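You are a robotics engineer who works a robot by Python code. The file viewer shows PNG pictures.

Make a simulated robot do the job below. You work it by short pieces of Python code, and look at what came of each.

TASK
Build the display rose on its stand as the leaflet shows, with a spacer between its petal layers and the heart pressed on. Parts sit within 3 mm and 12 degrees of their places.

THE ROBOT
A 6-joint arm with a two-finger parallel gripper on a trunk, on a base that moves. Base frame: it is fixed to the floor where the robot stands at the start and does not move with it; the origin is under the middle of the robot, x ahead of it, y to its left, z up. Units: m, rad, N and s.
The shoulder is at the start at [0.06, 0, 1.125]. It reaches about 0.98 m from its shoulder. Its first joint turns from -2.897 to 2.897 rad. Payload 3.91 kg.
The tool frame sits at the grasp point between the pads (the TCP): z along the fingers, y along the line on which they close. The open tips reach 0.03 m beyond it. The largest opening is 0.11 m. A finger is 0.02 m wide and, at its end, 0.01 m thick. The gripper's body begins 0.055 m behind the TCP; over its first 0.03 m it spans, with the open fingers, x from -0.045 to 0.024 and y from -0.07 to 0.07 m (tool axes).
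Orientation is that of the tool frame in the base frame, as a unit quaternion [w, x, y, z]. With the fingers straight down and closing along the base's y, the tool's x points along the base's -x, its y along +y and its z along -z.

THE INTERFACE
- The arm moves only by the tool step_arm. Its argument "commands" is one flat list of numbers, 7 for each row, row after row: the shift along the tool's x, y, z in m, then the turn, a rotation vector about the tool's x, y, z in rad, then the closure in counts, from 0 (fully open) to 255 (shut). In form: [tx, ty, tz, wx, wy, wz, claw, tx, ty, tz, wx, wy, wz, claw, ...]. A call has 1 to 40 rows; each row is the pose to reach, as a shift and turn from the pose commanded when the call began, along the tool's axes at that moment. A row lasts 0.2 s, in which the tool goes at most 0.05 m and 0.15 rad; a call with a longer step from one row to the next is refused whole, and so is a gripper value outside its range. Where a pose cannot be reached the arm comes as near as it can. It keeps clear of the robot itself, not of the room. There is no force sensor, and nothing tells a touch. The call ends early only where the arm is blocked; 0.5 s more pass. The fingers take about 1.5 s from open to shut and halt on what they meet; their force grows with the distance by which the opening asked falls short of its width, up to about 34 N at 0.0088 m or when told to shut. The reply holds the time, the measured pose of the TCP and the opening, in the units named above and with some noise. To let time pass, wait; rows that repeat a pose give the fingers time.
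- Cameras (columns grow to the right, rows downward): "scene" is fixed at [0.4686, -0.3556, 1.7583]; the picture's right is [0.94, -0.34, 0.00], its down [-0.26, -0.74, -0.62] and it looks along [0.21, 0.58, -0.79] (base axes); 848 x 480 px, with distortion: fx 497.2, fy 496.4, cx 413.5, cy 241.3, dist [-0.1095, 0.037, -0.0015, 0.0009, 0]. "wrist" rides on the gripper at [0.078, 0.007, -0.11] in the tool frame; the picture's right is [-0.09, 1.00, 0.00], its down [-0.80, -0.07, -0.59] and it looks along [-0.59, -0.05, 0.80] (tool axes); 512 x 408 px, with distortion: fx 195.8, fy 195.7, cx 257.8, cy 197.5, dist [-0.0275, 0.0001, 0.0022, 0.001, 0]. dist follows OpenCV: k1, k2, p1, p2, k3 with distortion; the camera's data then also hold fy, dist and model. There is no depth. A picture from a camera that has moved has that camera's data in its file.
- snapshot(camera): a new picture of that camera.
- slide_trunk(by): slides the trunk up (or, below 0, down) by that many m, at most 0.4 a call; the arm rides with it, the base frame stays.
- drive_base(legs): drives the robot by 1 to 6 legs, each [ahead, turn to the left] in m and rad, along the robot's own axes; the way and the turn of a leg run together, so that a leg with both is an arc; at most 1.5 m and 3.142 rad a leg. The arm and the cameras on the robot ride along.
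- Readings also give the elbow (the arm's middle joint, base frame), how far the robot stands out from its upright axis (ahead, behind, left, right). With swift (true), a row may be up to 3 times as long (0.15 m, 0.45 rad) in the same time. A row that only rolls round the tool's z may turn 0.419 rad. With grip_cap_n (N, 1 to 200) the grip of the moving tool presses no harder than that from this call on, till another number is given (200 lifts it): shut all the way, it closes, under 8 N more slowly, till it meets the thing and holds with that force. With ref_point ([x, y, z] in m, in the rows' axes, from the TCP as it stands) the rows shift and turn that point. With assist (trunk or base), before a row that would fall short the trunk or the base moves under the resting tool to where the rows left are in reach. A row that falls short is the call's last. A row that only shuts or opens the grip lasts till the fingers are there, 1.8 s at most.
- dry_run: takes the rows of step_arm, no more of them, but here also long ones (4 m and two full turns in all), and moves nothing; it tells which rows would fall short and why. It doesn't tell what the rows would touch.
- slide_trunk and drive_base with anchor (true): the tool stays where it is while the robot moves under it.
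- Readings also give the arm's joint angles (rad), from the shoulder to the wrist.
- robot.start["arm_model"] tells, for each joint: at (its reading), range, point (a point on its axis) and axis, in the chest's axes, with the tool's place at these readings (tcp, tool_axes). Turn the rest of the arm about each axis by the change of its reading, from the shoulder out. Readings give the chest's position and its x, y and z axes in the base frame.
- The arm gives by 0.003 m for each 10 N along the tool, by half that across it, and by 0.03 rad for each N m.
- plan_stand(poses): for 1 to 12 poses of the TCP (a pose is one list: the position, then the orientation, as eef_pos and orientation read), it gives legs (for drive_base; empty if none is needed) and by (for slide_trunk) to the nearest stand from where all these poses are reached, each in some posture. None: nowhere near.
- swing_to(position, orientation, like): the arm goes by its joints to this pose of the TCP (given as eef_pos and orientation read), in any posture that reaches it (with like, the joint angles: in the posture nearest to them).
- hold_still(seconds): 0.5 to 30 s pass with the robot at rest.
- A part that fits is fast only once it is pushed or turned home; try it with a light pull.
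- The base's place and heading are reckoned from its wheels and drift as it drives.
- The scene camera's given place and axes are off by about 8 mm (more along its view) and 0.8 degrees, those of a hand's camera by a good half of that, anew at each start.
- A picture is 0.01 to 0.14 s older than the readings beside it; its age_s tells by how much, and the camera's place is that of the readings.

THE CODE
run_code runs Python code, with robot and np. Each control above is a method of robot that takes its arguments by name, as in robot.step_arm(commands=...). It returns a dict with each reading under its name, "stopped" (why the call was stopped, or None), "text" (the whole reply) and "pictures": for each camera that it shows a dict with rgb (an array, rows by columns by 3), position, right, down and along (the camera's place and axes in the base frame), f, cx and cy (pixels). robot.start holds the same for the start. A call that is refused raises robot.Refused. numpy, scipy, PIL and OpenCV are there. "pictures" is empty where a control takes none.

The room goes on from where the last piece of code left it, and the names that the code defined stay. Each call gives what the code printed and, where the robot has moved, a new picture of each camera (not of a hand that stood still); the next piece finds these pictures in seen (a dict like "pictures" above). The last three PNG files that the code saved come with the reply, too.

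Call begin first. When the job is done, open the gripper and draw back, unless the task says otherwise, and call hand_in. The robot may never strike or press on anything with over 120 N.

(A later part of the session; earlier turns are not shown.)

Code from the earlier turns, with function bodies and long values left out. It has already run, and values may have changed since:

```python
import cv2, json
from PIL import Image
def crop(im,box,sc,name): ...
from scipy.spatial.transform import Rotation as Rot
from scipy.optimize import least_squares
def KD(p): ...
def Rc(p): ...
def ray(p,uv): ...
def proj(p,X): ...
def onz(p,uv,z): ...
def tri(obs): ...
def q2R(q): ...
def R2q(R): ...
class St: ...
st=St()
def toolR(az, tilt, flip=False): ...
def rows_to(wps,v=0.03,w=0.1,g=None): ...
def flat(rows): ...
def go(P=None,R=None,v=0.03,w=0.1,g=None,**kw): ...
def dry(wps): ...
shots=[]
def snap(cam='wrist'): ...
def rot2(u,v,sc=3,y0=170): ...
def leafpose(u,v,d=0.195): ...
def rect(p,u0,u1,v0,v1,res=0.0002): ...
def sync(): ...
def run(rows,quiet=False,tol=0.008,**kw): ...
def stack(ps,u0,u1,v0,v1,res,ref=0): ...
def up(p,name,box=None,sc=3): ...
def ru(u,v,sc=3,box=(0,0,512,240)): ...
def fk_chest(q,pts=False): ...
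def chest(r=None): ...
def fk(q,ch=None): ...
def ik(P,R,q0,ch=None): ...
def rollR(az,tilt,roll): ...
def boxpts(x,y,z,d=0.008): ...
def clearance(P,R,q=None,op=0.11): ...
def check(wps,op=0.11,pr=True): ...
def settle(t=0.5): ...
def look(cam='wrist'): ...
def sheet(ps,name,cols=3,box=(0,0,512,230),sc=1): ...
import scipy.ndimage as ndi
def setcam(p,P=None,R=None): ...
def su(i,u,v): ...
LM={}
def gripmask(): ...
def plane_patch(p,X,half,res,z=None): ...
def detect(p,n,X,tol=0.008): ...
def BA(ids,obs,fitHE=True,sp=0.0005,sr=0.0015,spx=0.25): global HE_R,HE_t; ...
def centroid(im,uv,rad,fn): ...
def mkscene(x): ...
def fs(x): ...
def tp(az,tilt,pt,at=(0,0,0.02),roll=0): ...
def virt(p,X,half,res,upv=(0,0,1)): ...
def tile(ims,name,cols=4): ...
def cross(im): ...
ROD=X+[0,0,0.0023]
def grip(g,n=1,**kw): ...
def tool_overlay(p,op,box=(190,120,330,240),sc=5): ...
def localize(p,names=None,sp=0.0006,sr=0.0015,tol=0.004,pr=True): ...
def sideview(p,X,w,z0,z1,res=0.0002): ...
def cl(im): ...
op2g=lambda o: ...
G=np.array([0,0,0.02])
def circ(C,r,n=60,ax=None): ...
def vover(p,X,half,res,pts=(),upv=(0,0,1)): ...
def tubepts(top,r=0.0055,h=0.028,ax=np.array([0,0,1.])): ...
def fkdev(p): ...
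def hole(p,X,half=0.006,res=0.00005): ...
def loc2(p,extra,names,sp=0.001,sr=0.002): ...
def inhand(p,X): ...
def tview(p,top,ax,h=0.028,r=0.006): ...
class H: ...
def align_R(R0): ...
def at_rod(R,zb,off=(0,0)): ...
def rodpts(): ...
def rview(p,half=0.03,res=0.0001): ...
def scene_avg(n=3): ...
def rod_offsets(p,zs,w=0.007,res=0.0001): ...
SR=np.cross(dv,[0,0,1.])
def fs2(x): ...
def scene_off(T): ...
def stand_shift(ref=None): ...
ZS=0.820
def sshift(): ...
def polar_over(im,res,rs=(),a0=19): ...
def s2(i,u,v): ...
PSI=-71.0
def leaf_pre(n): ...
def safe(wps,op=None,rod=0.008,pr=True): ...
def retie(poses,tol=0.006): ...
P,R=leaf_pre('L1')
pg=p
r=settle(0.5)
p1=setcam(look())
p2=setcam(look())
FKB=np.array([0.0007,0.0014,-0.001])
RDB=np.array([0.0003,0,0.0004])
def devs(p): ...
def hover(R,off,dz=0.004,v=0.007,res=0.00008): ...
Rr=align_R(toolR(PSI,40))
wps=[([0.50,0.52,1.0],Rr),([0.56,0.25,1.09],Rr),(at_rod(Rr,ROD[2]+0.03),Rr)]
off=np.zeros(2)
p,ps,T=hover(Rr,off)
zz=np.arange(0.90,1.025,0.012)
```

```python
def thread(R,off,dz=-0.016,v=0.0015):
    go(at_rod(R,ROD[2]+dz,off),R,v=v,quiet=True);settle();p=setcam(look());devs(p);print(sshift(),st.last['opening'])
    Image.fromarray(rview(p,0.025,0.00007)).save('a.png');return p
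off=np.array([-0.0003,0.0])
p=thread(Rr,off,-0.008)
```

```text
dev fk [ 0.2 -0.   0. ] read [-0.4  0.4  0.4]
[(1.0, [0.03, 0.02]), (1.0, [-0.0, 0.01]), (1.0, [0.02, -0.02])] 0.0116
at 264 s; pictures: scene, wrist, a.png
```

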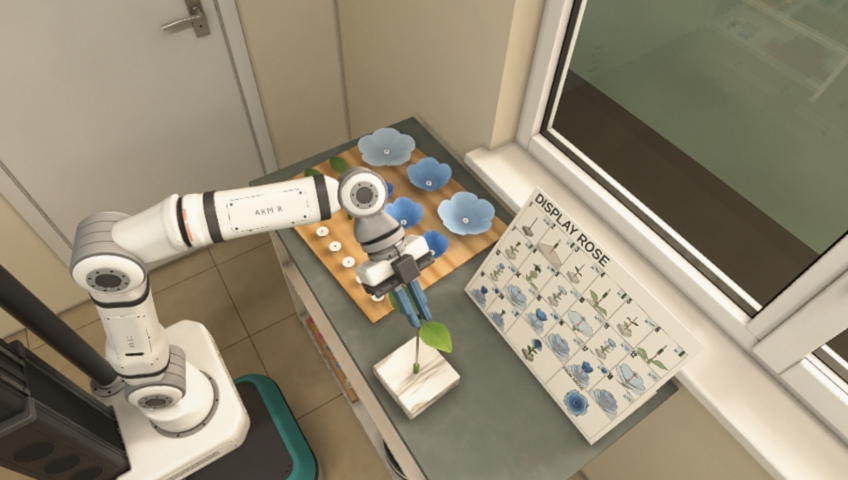

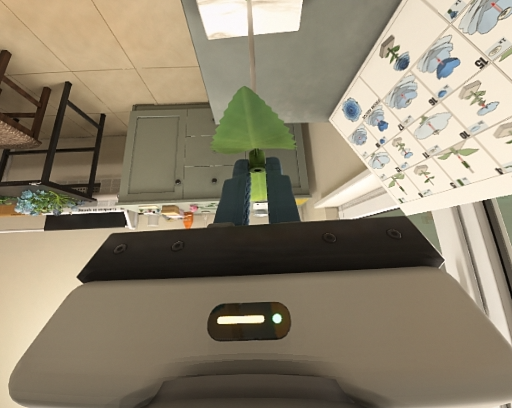

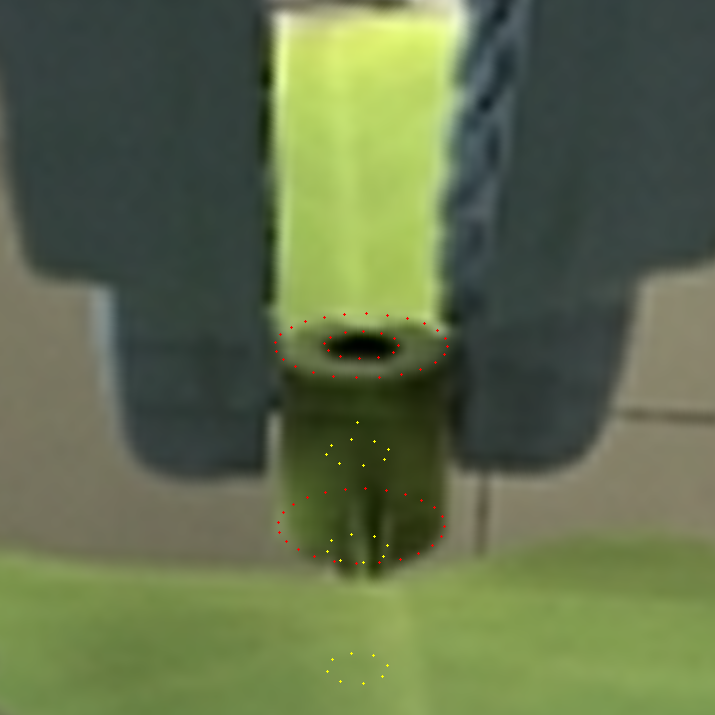

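```python
def Rz(d): return Rot.from_euler('z',d,degrees=True).as_matrix()
def lower(R,off,zseat,mids=(),gap=0.002):
    ims=[]
    for z in mids:
        go(at_rod(R,z,off),R,v=0.006,quiet=True);p=setcam(look());print(z,sshift());ims.append(tview(p,H.top,H.ax,H.h,H.r))
    go(at_rod(R,zseat+gap+0.008,off),R,v=0.006,quiet=True);go(at_rod(R,zseat+gap,off),R,v=0.002,quiet=True);p=setcam(look());print(sshift());ims.append(tview(p,H.top,H.ax,H.h,H.r));return ims
def release(op=0.024,back=0.0,upz=0.025):
    grip(op2g(op));settle();p=setcam(look());im=tview(p,H.top,H.ax,H.h,H.r)
    hz=np.array([st.R[0,2],st.R[1,2],0]);hz/=np.linalg.norm(hz)
    go(st.P-hz*back+[0,0,upz],v=0.008,quiet=True);go(st.P-hz*0.045+[0,0,0.03],v=0.015,quiet=True);return im
go(at_rod(Rr,1.0,off),v=0.004,quiet=True)
Rr=Rz(-2)@Rr
ims=lower(Rr,off,ZS+0.028,(0.95,))
ims.append(release());tile(ims,'a.png',3)
def topview(z,half=0.1,res=0.00025,p=None):
    p=p or scene_avg();return polar_over(plane_patch(p,ROD,half,res,z)[0],res)
```

```text
0.95 [(1.0, [0.02, 0.05]), (1.0, [0.01, 0.01]), (1.0, [0.01, -0.01])]
[(0.98, [0.06, 0.32]), (1.0, [0.03, 0.01]), (1.0, [-0.02, 0.02])]
at 277 s; pictures: scene, wrist, a.png
```

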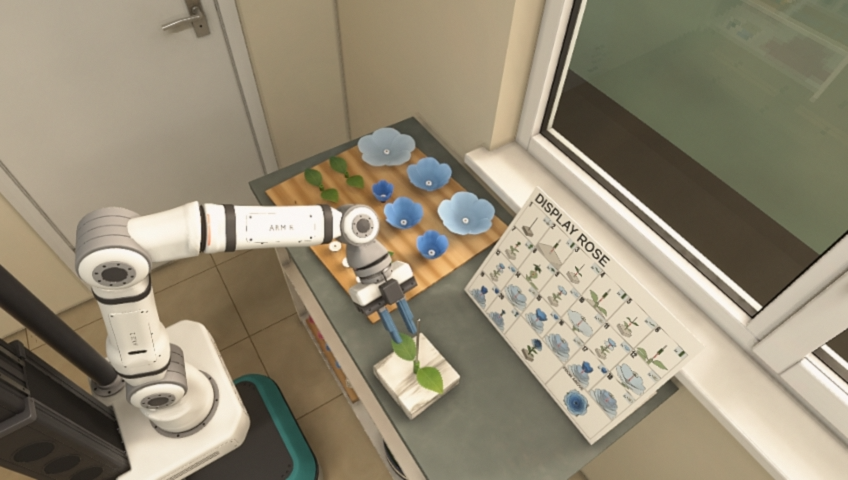

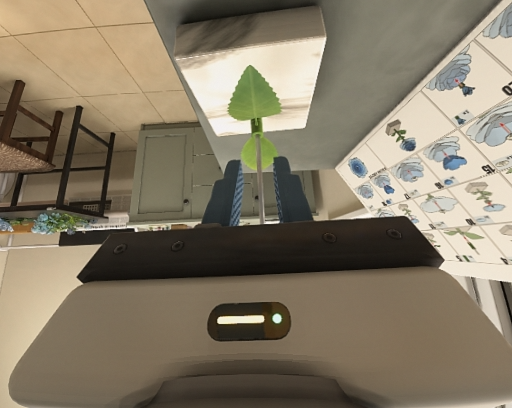

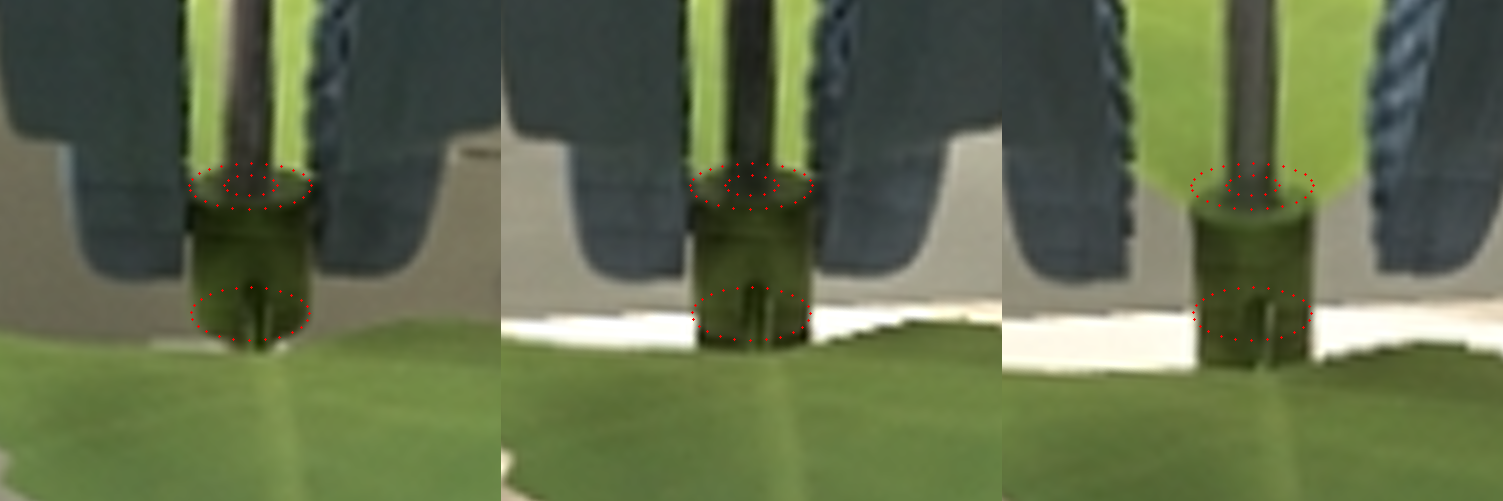

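```python
LM.pop('L1')
def pick_round(n,az,tilt,zg,h,refs,pre,op=0.022,cap=8,lift=0.02):
    P,R=tp(az,tilt,np.r_[LM[n][:2],zg],G)
    wps=pre+[(P+[0,0,0.05],R),(P+[0,0,0.02],R)]
    safe(wps+[(P,R)]);run(rows_to(wps[:-1],g=op2g(op)),quiet=True);run(rows_to(wps[-1:],0.01),quiet=True);settle(0.8);p=setcam(look())
    x=loc2(p,[(m,hole(p,LM[m])[0]) for m in refs],[k for k in LM if k[0]=='s'])
    assert np.linalg.norm(x[:3])<0.003
    P=P-x[:3]*[0.8,0.8,0.5]
    go(P,R,v=0.005,quiet=True);settle(0.8);p=setcam(look());devs(p)
    loc2(p,[(m,hole(p,LM[m]+x[:3]*[0,0,-1])[0]) for m in refs],[k for k in LM if k[0]=='s']);pg=p
    H.top=(LM[n]-p['tP'])@p['tR'];H.ax=np.array([0,0,1.])@p['tR'];H.h=h;H.r=0.006;print(H.top,H.ax);top0=H.top.copy()
    grip(255,grip_cap_n=cap);r=settle(0.5);print(r['opening']);H.top[1]=-0.0002;p1=setcam(look())
    go(st.P+[0,0,lift],v=0.004,quiet=True);return pg,p1,top0
def after_pick(pg,p1,top0):
    settle();p2=setcam(look());tile([tview(pg,top0,H.ax,H.h,H.r),tview(p1,H.top,H.ax,H.h,H.r),tview(p2,H.top,H.ax,H.h,H.r)],'b.png',3)
w=[(st.P+[-0.02,0.05,0.06],st.R),([0.57,0.3,0.98],toolR(-10,38))]
o3=pick_round('T2',19,40,0.8085,0.028,['T1','T2','cal'],w)
go(st.P+[0,0,0.05],quiet=True);after_pick(*o3)
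print(polar_over is not None);Image.fromarray(topview(0.864)).save('a.png')
```

```text
{'body_rod': 0.076, 'body_z': 0.823, 'fing_rod': 0.049, 'fing_z': 0.794, 'arm_rod': 0.161, 'dq': np.float64(0.12), 'err': np.float64(0.0), 'j6': np.float64(0.21)} [-0.24  0.19  0.    2.07 -0.49  0.21  0.59]
loc ['T1', 'T2', 'cal'] [ 0.2 -0.3 -0.5  4.   1.  -2.1] [-0.1  1.   0.1  0.1 -0.  -1.1]
dev fk [-0.4 -0.1 -1. ] read [-0.8  0.5  0.7]
loc ['T1', 'T2', 'cal', 's5'] [ -0.4   0.   -0.3 -14.2  -1.    2.4] [-0.9  0.4 -1.  -6.6  0.3  5.4  2.3  0.6]
[-0.0051 -0.0004  0.0146] [-0.6399 -0.0138 -0.7683]
0.012
True
at 290 s; pictures: scene, wrist, b.png, a.png
```

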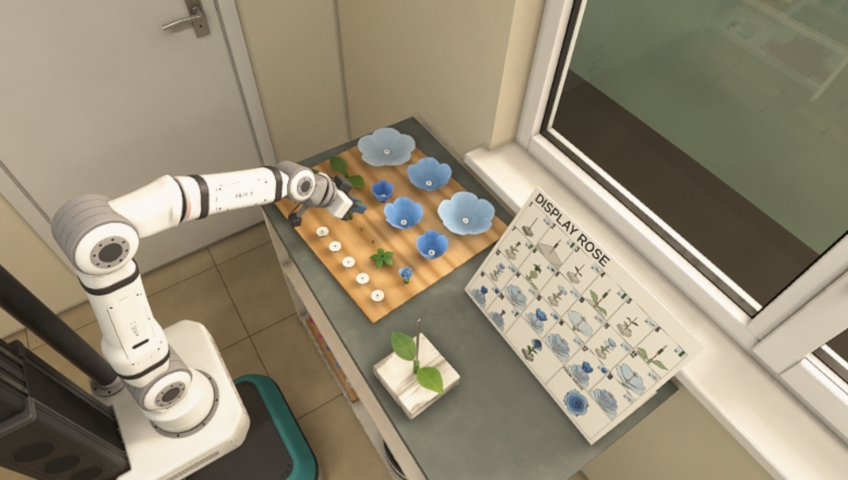

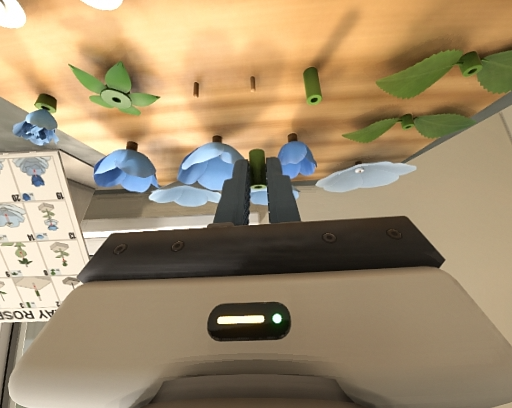

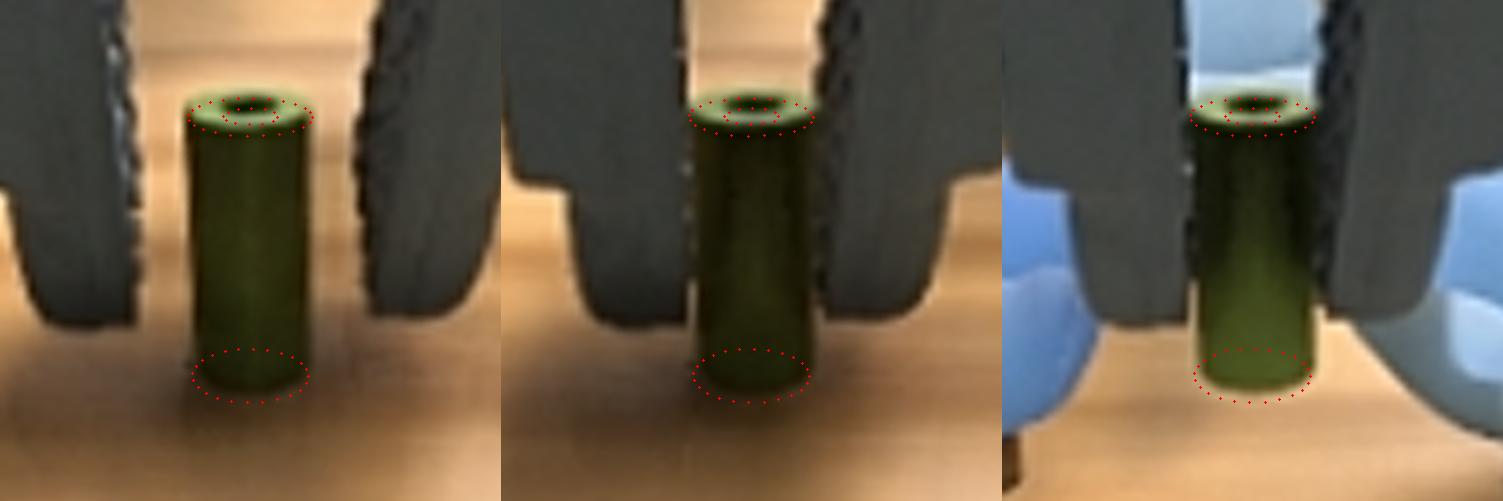

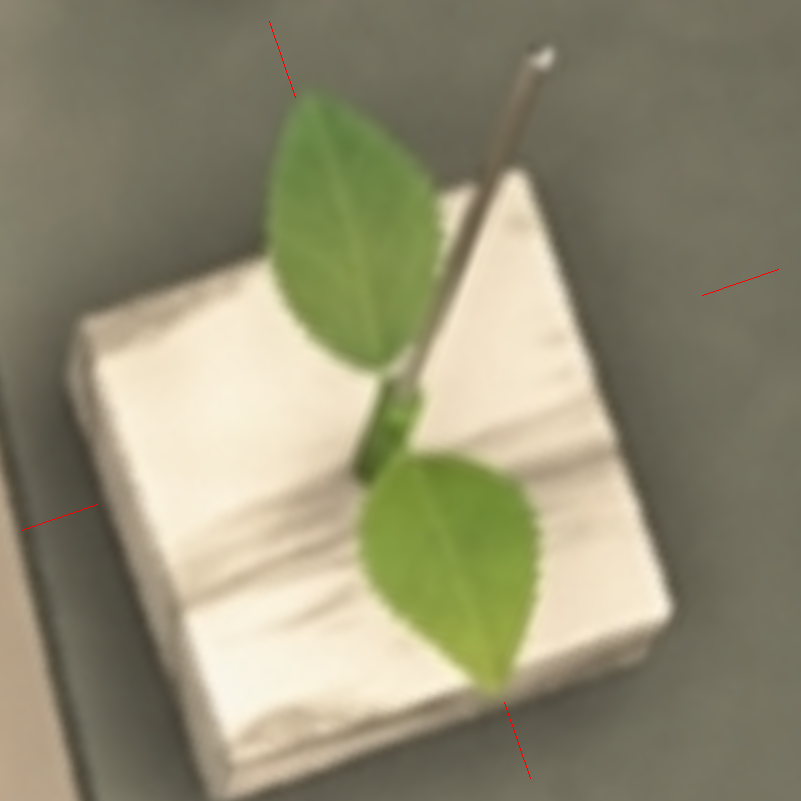

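```python
def loc2(p,extra,names,sp=0.001,sr=0.002):
    setcam(p);ob=list(extra)
    for n in names:
        r=detect(p,n,LM[n],0.005)
        if r is not None: ob.append((n,r[0]))
    def f(x):
        setcam(p,p['cP']+x[:3],Rot.from_rotvec(x[3:]).as_matrix()@p['cR'])
        return np.concatenate([(proj(p,LM[n])[0]-uv)/(0.6 if n[0]=='s' else 0.2) for n,uv in ob]+[x[:3]/sp,x[3:]/sr])
    o=least_squares(f,np.zeros(6),x_scale=0.001,loss='cauchy',f_scale=2);r=f(o.x);print('loc',[n for n,_ in ob],(o.x*1000).round(1),r[:-6].round(1));return o.x
LM.pop('T2')
H.ax=np.array([-np.sin(np.radians(40)),0,-np.cos(np.radians(40))]);H.top=H.top+H.ax*0.0011
Rr=align_R(toolR(-17,40))
wps=[([0.60,0.33,1.0],toolR(15,40)),([0.59,0.2,1.09],toolR(0,40)),(at_rod(Rr,ROD[2]+0.025),Rr)]
safe(wps);run(rows_to(wps),quiet=True);off=SR[:2]*0.0008;p,ps,T=hover(Rr,off)
uv,a=hole(ps,T,0.008);e=onz(ps,uv,T[2])-np.r_[ROD[:2],T[2]];print(e,e@SR)
```

```text
{'body_rod': 0.11, 'body_z': 0.914, 'fing_rod': 0.03, 'fing_z': 0.886, 'arm_rod': 0.201, 'dq': np.float64(0.07), 'err': np.float64(0.0), 'j6': np.float64(0.44)} [ 0.56 -0.04  0.    1.58  0.02  0.9  -0.03]
dev fk [-0.6  0.2  0.4] read [ 0.1 -0.   1. ]
[-0.0001 -0.0003  0.    ] 2.0248554256785897e-06
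at 296 s; pictures: scene, wrist, a.png
```

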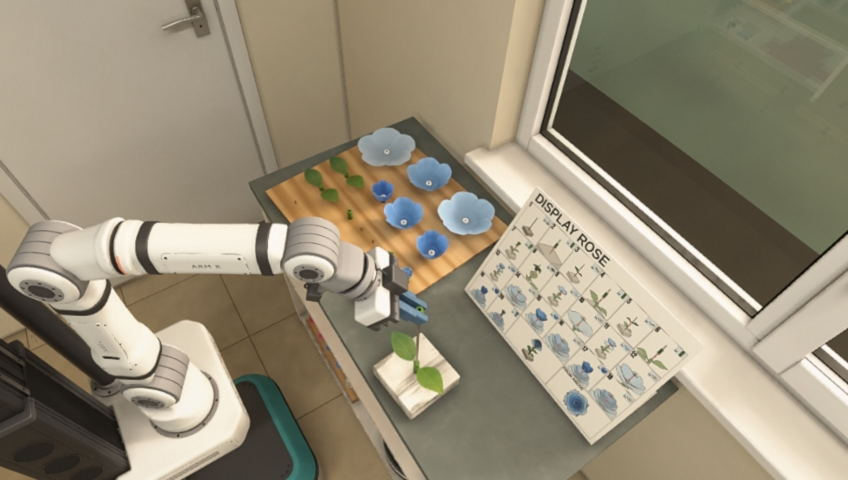

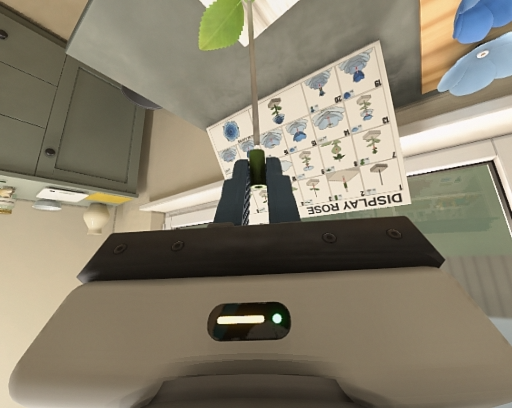

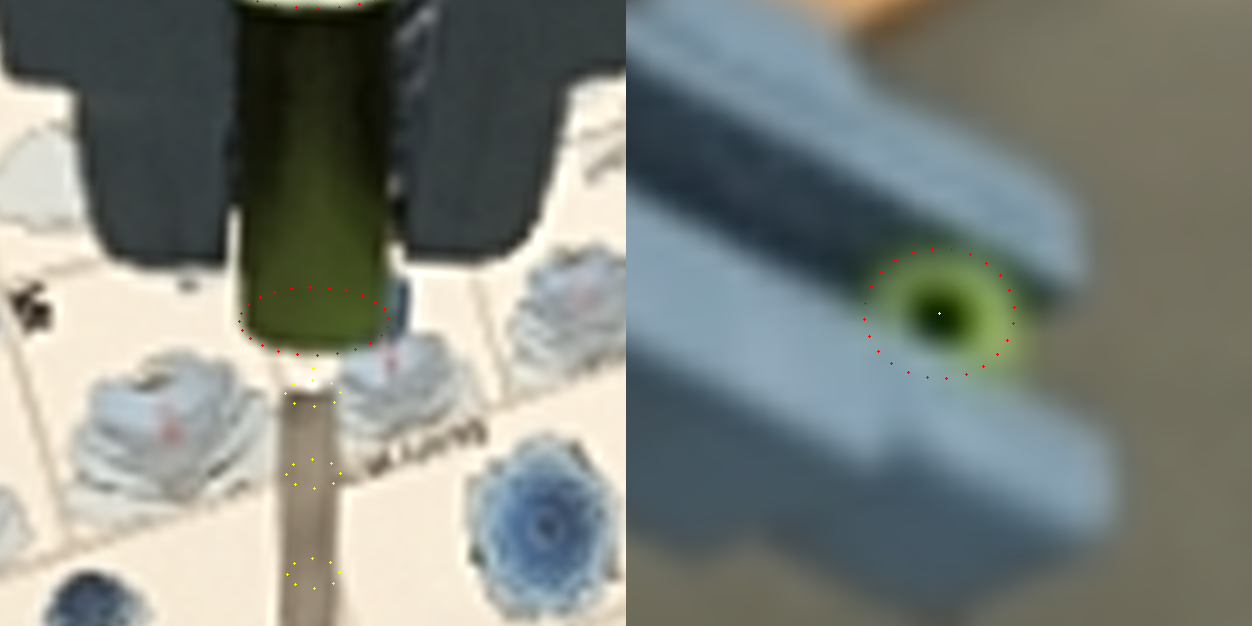

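```python
def slip(pa,pb,half=14):
    T=proj(pa,inhand(pa,H.top-H.ax*H.h/2))[0];u,v=int(T[0]),int(T[1]);hh=int(H.h/2/0.135*196)+6
    f=lambda p:p['rgb'][v-hh:v+hh,u-6:u+7].astype(np.float32).mean(2)
    return float(np.abs(f(pa)/f(pa).mean()-f(pb)/f(pb).mean()).mean())
off=off+np.array([0.29,0.96])*0.0004
pa=p;p=thread(Rr,off,-0.012);print(slip(pa,p))
uv,_=hole(p,inhand(p,H.top));e=uv-proj(p,inhand(p,H.top))[0];print(e);assert np.abs(e).max()<1.2
ims=lower(Rr,off,ZS+0.042,(0.97,))
ims.append(release(0.024));tile(ims,'b.png',3)
```

```text
dev fk [ 0.5 -0.  -0.1] read [ 0.4  0.7 -0. ]
[(0.97, [0.11, 0.43]), (1.0, [0.01, -0.02]), (1.0, [-0.12, 0.11])] 0.012
0.15128588676452637
[-0.171   0.1054]
0.97 [(0.96, [0.06, 0.44]), (1.0, [0.06, 0.03]), (1.0, [-0.12, 0.1])]
[(0.82, [-14.57, -5.5]), (1.0, [0.04, 0.03]), (1.0, [-0.02, 0.05])]
at 310 s; pictures: scene, wrist, a.png, b.png
```

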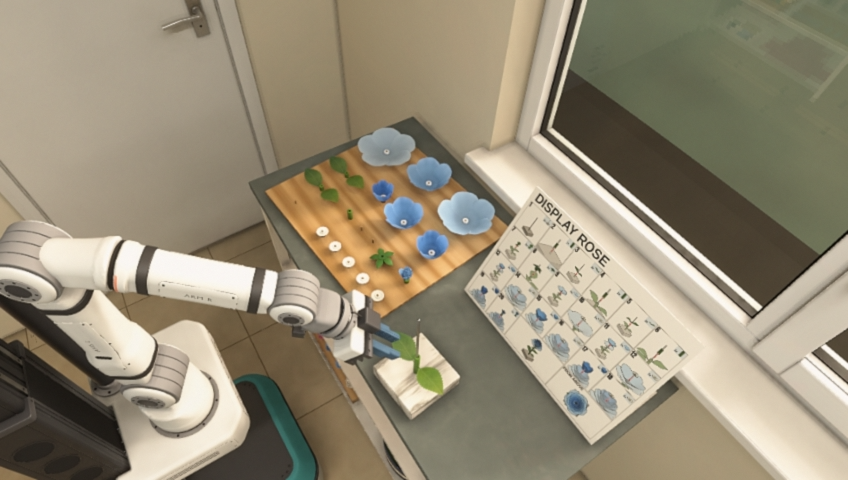

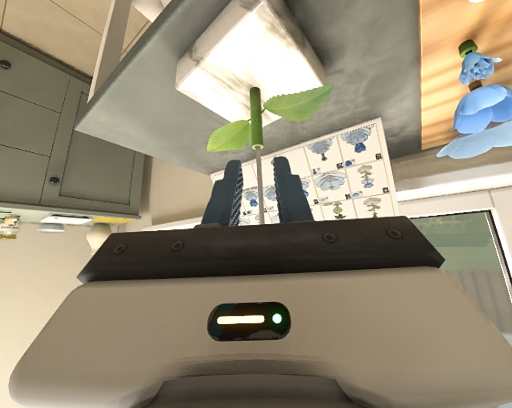

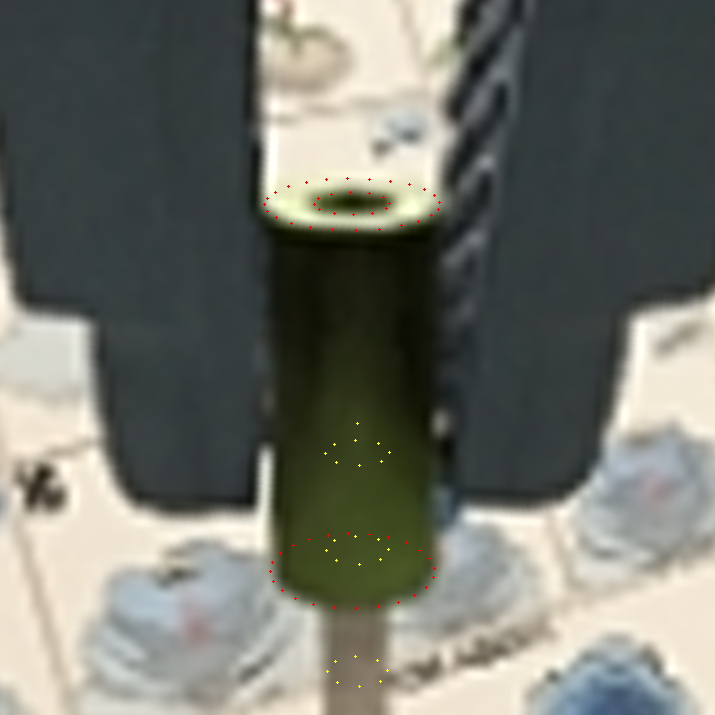

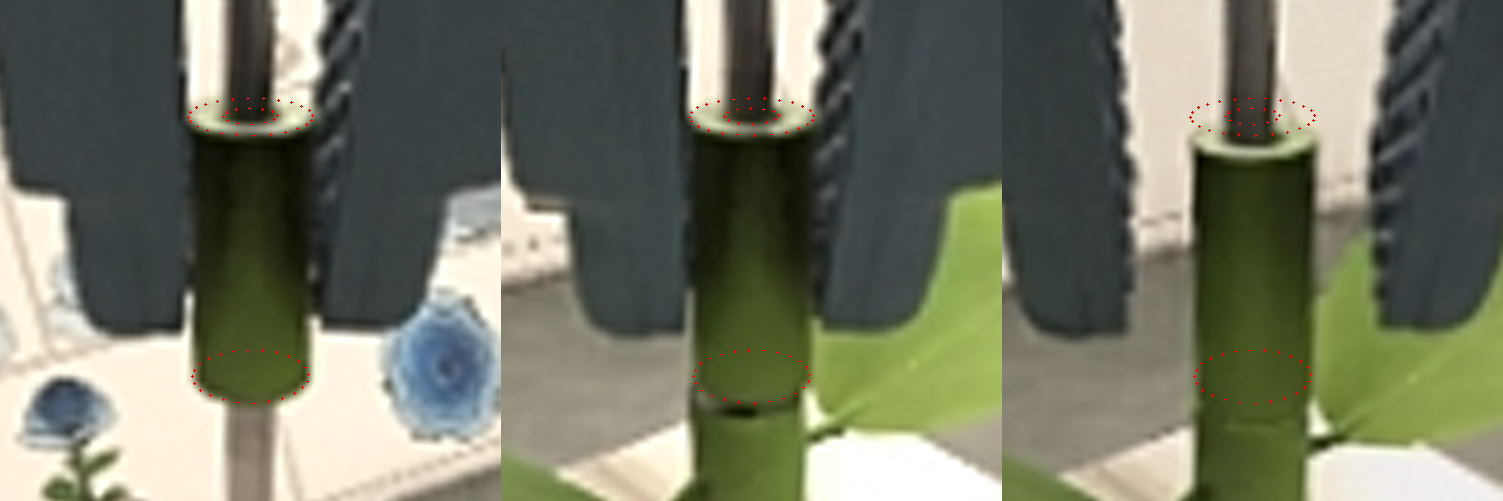

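```python
w=[(st.P+[-0.02,0.03,0.05],st.R),([0.54,0.3,0.98],toolR(-20,35)),([0.55,0.55,0.92],toolR(-45,35))]
o3=pick_round('L2',PSI-0.3,40,0.8055,0.014,['L2','L3'],w,op=0.026)
go(st.P+[-0.01,-0.01,0.03],quiet=True);after_pick(*o3)
```

```text
{'body_rod': 0.068, 'body_z': 0.82, 'fing_rod': 0.04, 'fing_z': 0.791, 'arm_rod': 0.159, 'dq': np.float64(0.15), 'err': np.float64(0.0), 'j6': np.float64(0.57)} [-0.7   0.81  0.    1.06 -0.56  1.7   2.24]
loc ['L2', 'L3'] [-0.5 -1.5  0.3 -0.2  0.3 -0.1] [ 0.1  0.2 -0.2 -0.1]
dev fk [-0.   0.7  0.3] read [-0.1  1.6  0.5]
loc ['L2', 'L3'] [ 0.2  0.2  0.1 -0.   0.1  0.1] [-0.   0.1  0.  -0.1]
[ 0.0016 -0.0011  0.0237] [-0.6428 -0.0001 -0.766 ]
0.012
at 325 s; pictures: scene, wrist, b.png
```

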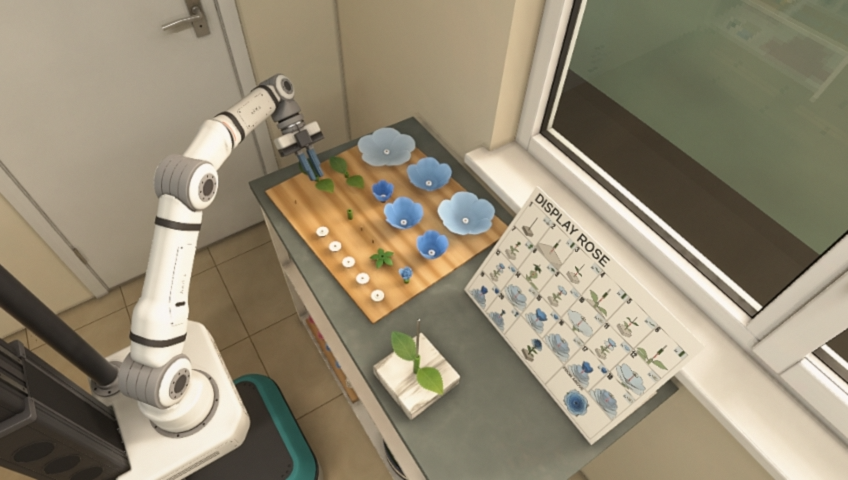

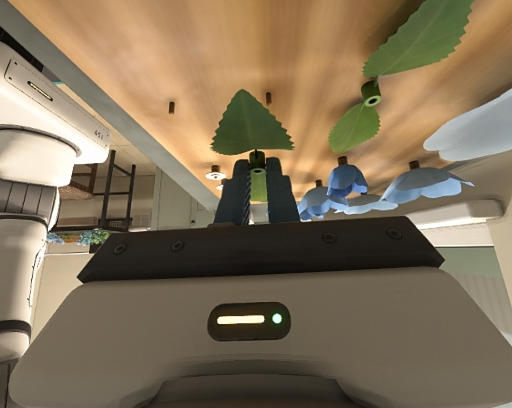

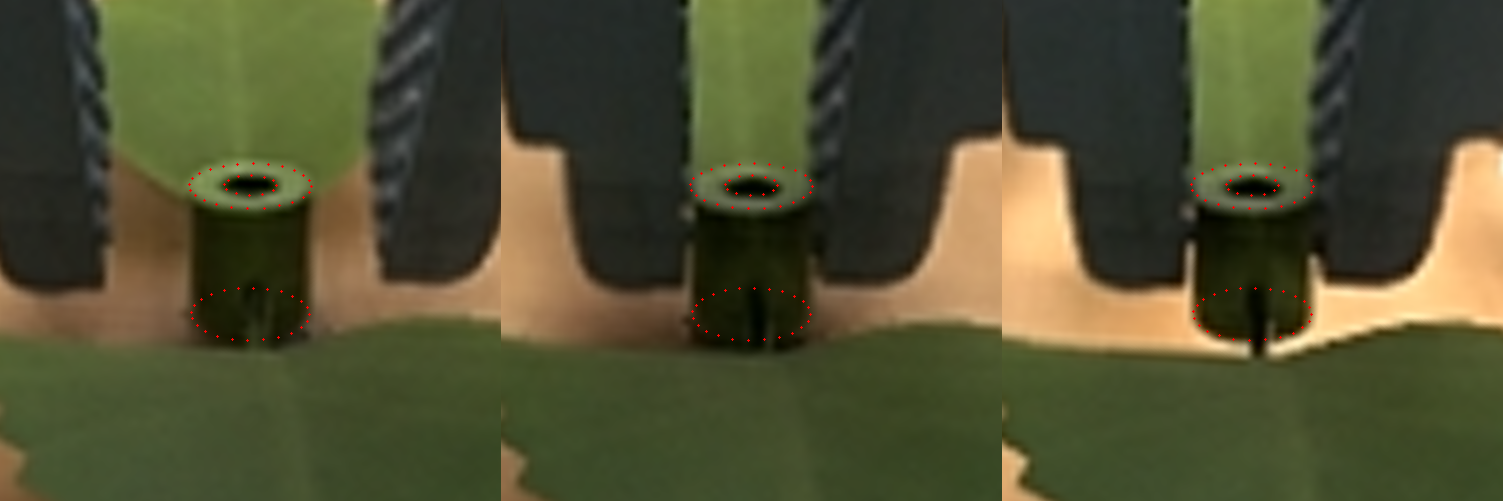

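```python
LM.pop('L2')
Rr=align_R(toolR(PSI+60-1.8,40))
wps=[([0.53,0.52,0.98],toolR(-45,38)),([0.57,0.25,1.09],Rr),(at_rod(Rr,ROD[2]+0.03),Rr)]
safe(wps+[(at_rod(Rr,ZS+0.07),Rr)])
run(rows_to(wps,0.025),quiet=True);off=SR[:2]*0.0005;p,ps,T=hover(Rr,off)
uv,a=hole(ps,T,0.008);e=onz(ps,uv,T[2])-np.r_[ROD[:2],T[2]];print(e,e@SR)
Image.fromarray(cl(sideview(p,ROD,0.015,0.87,1.06,0.0002))).save('b.png')
```

```text
{'body_rod': 0.015, 'body_z': 0.892, 'fing_rod': 0.0, 'fing_z': 0.863, 'arm_rod': 0.093, 'dq': np.float64(0.17), 'err': np.float64(0.0), 'j6': np.float64(0.45)} [ 0.59  0.    0.    2.01  0.18  0.45 -0.26]
dev fk [ 1.1 -0.3 -0.6] read [ 1.5 -0.3  0.3]
[0.0042 0.0045 0.    ] 0.0022437352931255956
at 333 s; pictures: scene, wrist, a.png, b.png
```

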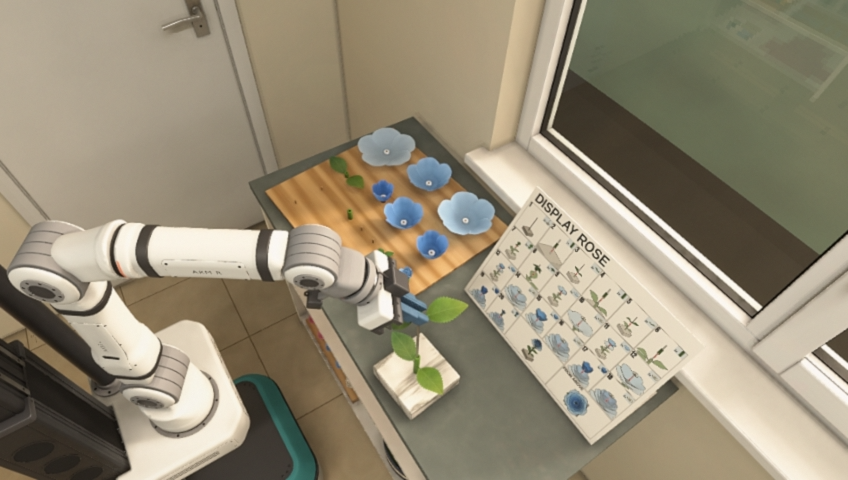

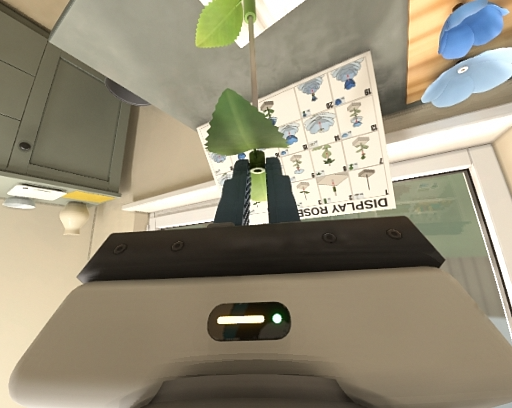

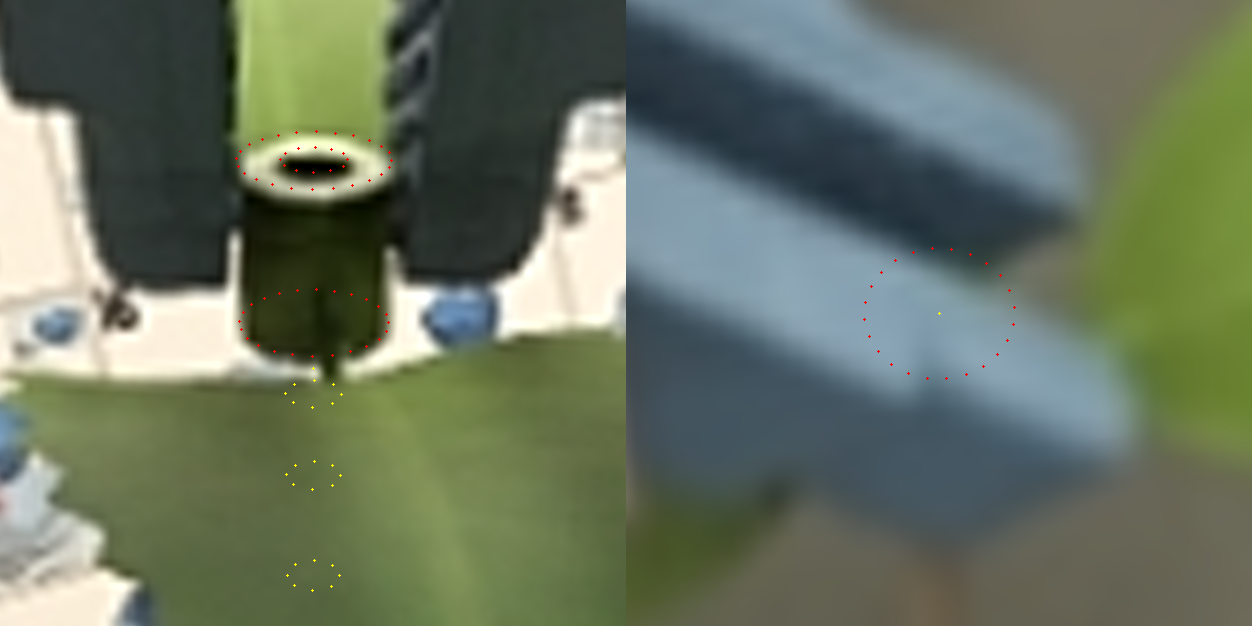

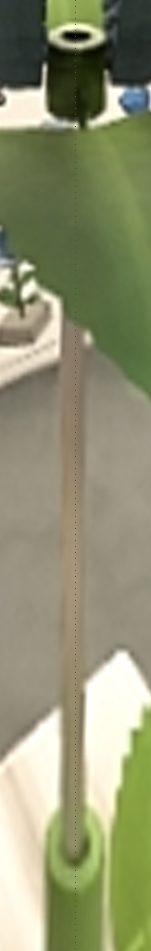

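```python
def leaf_yaw(p):
    im=p['rgb'].astype(float);sub=cv2.resize(im[60:135,190:310],None,fx=4,fy=4,interpolation=cv2.INTER_CUBIC)
    m=(sub[...,1]>sub[...,2]*1.35)&(sub[...,1]>sub[...,0]*1.05);m=ndi.binary_opening(m,iterations=3);lab,_=ndi.label(m);m=lab==lab[-20,4*55]
    yy,xx=np.nonzero(m);k=yy<yy.min()+6;uv=(190+(xx[k].mean()+.5)/4-.5,60+(yy.min()+.5)/4-.5)
    T=inhand(p,H.top);X=onz(p,uv,T[2]-0.001);d=T-X;return np.degrees(np.arctan2(d[1],d[0])),np.linalg.norm(d[:2]),uv
print(leaf_yaw(p),leaf_yaw(o3[0]),leaf_yaw(o3[1]))
def fingerpts(p,op):
    return [inhand(p,np.array([[x,s_*(op/2+t),z] for x in (-.01,.01) for t in (0,.01) for z in (0.03,0.015)])) for s_ in (-1,1)]
C=np.r_[ROD[:2],T[2]];a=vover(ps,C,0.03,0.00008,fingerpts(p,0.012))
off=off-SR[:2]*0.0009+np.array([0.22,0.97])*0.0004
Rr=Rz(PSI+60-leaf_yaw(p)[0]+(leaf_yaw(o3[0])[0]-(PSI-0.3)))@Rr
p,ps,T=hover(Rr,off,0.003);print(leaf_yaw(p))
tile([a,vover(ps,C,0.03,0.00008,fingerpts(p,0.012))],'b.png',2)
Image.fromarray(cl(sideview(p,ROD,0.015,0.87,1.06,0.0002))).save('c.png')
```

```text
(np.float64(-8.811705594150398), np.float64(0.08141665991017759), (np.float64(227.83896396396398), np.float64(88.125))) (np.float64(-70.49056229531132), np.float64(0.07947039861448009), (np.float64(240.94270833333334), np.float64(90.625))) (np.float64(-70.80540961727179), np.float64(0.08002420478605769), (np.float64(241.86984536082474), np.float64(89.375)))
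dev fk [ 0.7 -1.6  0. ] read [ 1.3 -0.3  1.8]
(np.float64(-10.193779148341358), np.float64(0.08141577471591097), (np.float64(227.85185185185185), np.float64(88.125)))
at 335 s; pictures: scene, wrist, a.png, b.png, c.png
```

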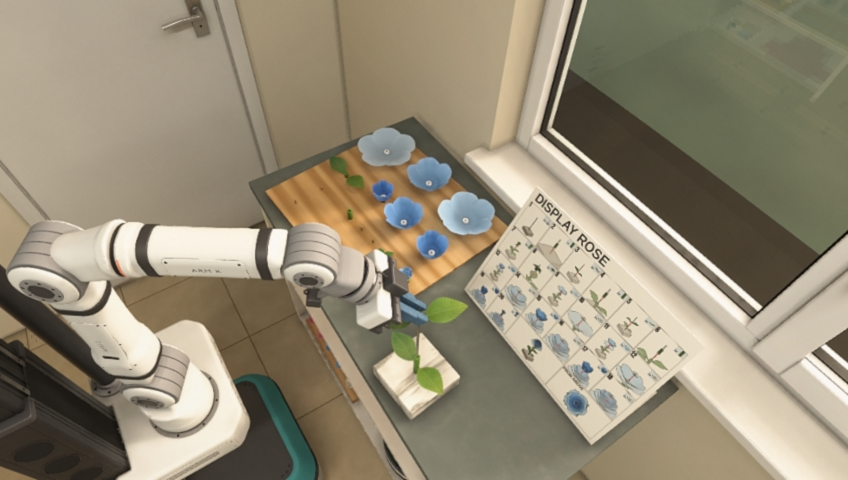

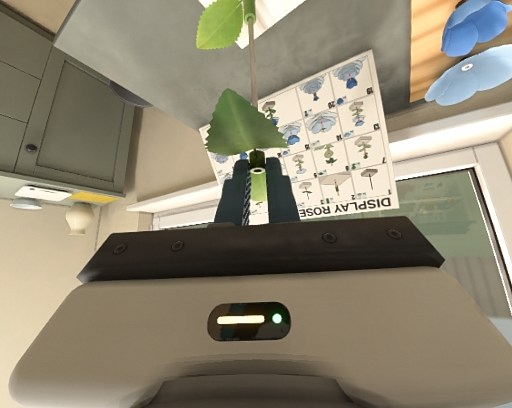

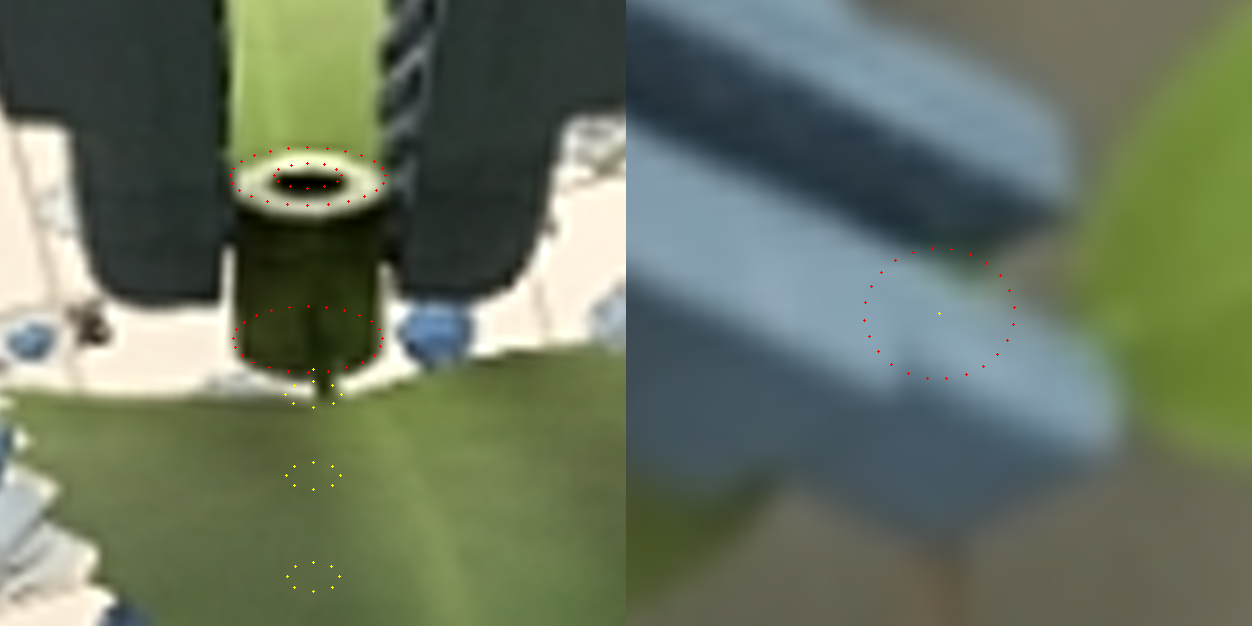

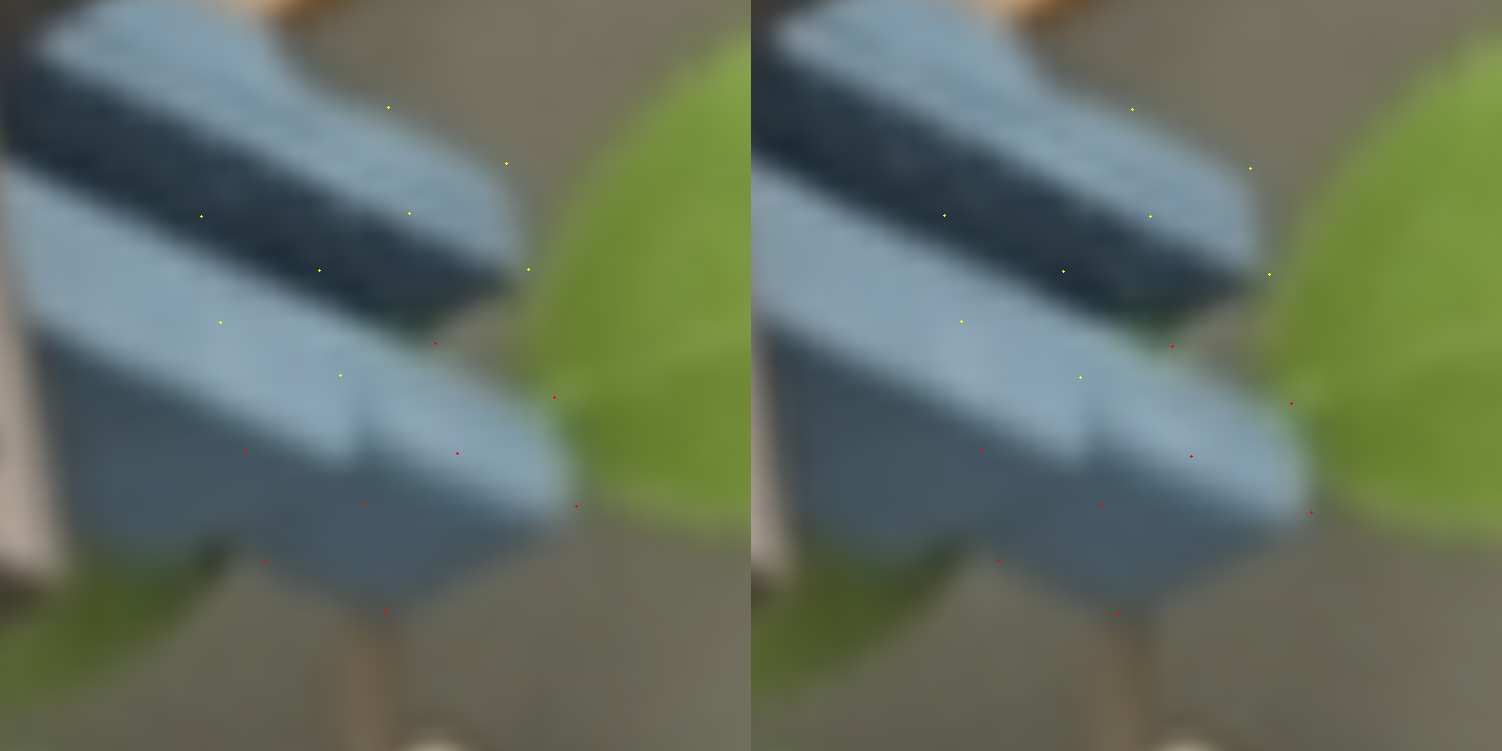

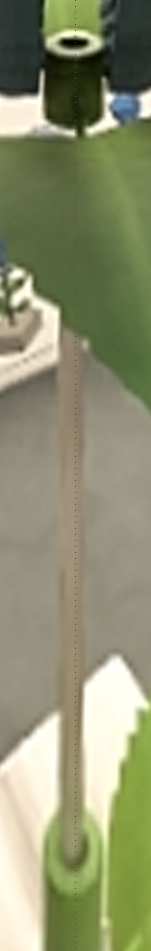

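```python
off=off+np.array([0.22,0.97])*0.0003+SR[:2]*0.0002
H.top=H.top-H.ax*0.0004
p=thread(Rr,off,-0.008)
uv,_=hole(p,inhand(p,H.top));e=uv-proj(p,inhand(p,H.top))[0];print(e,leaf_yaw(p));assert np.abs(e).max()<1.2
ims=lower(Rr,off,ZS+0.070,(0.98,));print(leaf_yaw(shots[-1]) if shots[-1]['cam']=='wrist' else '')
tile(ims,'b.png',2)
```

```text
dev fk [ 0.4 -0.8 -0.2] read [ 1.8 -1.5 -0.3]
[(0.98, [0.11, 0.36]), (1.0, [0.02, -0.0]), (1.0, [-0.04, 0.05])] 0.012
[-0.1492 -0.4964] (np.float64(-10.097568337676169), np.float64(0.08113353698434653), (np.float64(227.69345238095238), np.float64(87.875)))
0.98 [(0.97, [0.09, 0.4]), (1.0, [0.06, 0.02]), (1.0, [-0.02, 0.04])]
[None, (1.0, [0.06, 0.03]), (1.0, [-0.02, 0.0])]
(np.float64(-16.39384276539669), np.float64(0.08587648691323091), (np.float64(251.23214285714286), np.float64(74.375)))
at 344 s; pictures: scene, wrist, a.png, b.png
```

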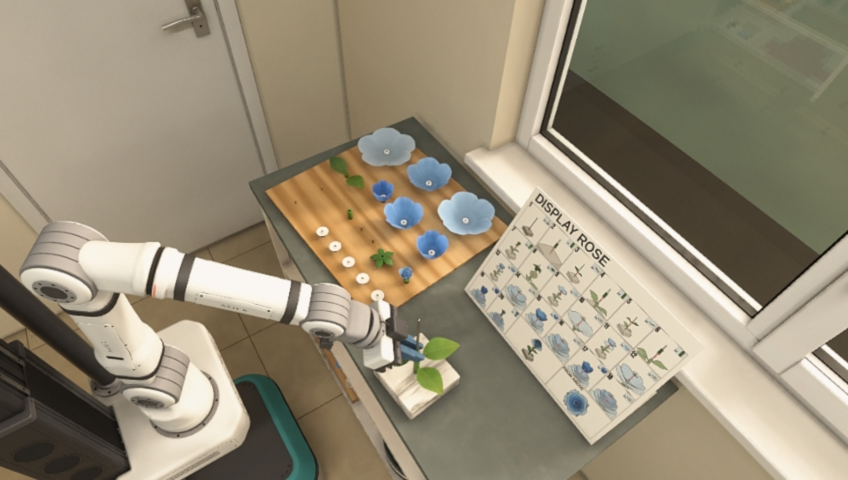

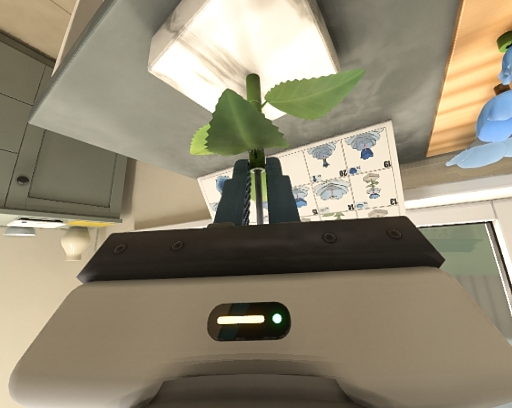

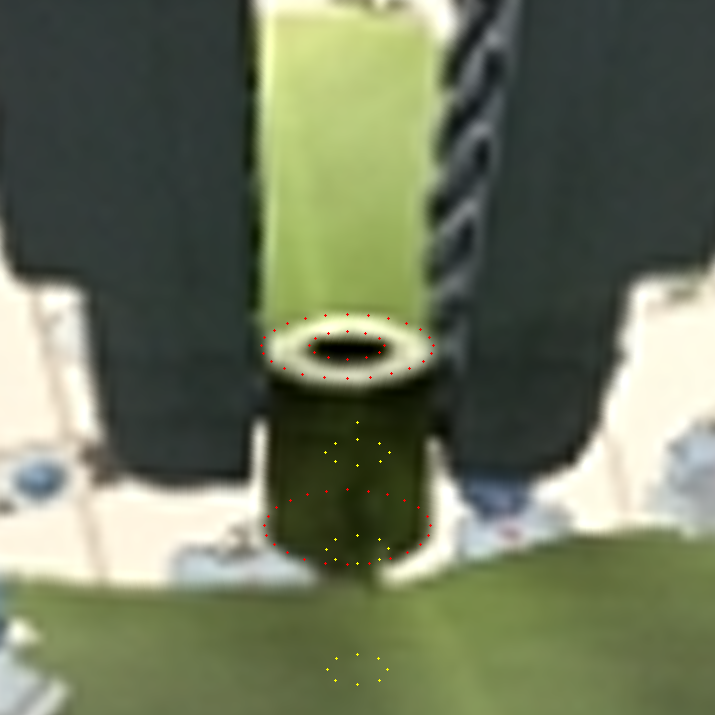

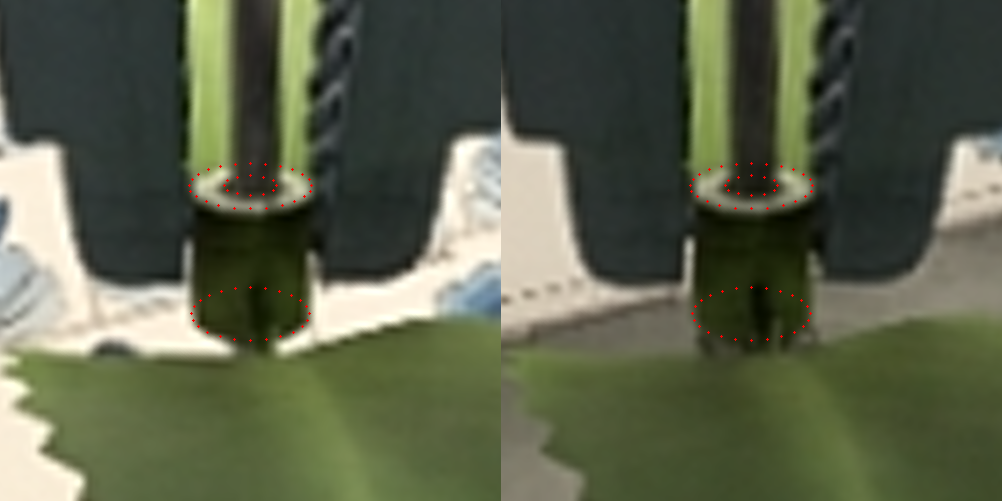

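```python
im=release(0.024)
w=[(st.P+[-0.02,0.03,0.05],st.R),([0.56,0.3,0.99],toolR(10,38))]
o3=pick_round('T1',25,40,0.8085,0.028,['T1','L3'],w)
go(st.P+[0,0,0.05],quiet=True);after_pick(*o3)
Image.fromarray(topview(0.906)).save('a.png')
```

```text
{'body_rod': 0.077, 'body_z': 0.823, 'fing_rod': 0.041, 'fing_z': 0.794, 'arm_rod': 0.173, 'dq': np.float64(0.08), 'err': np.float64(0.0), 'j6': np.float64(0.21)} [-0.32  0.21  0.    2.05 -0.41  0.21  0.5 ]
loc ['T1', 'L3'] [-0.2 -1.7  0.2  0.4 -0.   0.5] [-0.3 -0.1  0.3  0.1]
dev fk [-1.6 -0.4  0.1] read [-1.4 -1.3  0.4]
loc ['T1', 'L3', 's5'] [-0.5 -0.3 -0.3  0.5 -0.7 -2.3] [ 0.1  0.2 -0.5 17.9  0.3 -0.6]
[-0.0047 -0.0011  0.014 ] [-0.6434  0.0002 -0.7655]
0.0118
at 361 s; pictures: scene, wrist, b.png, a.png
```

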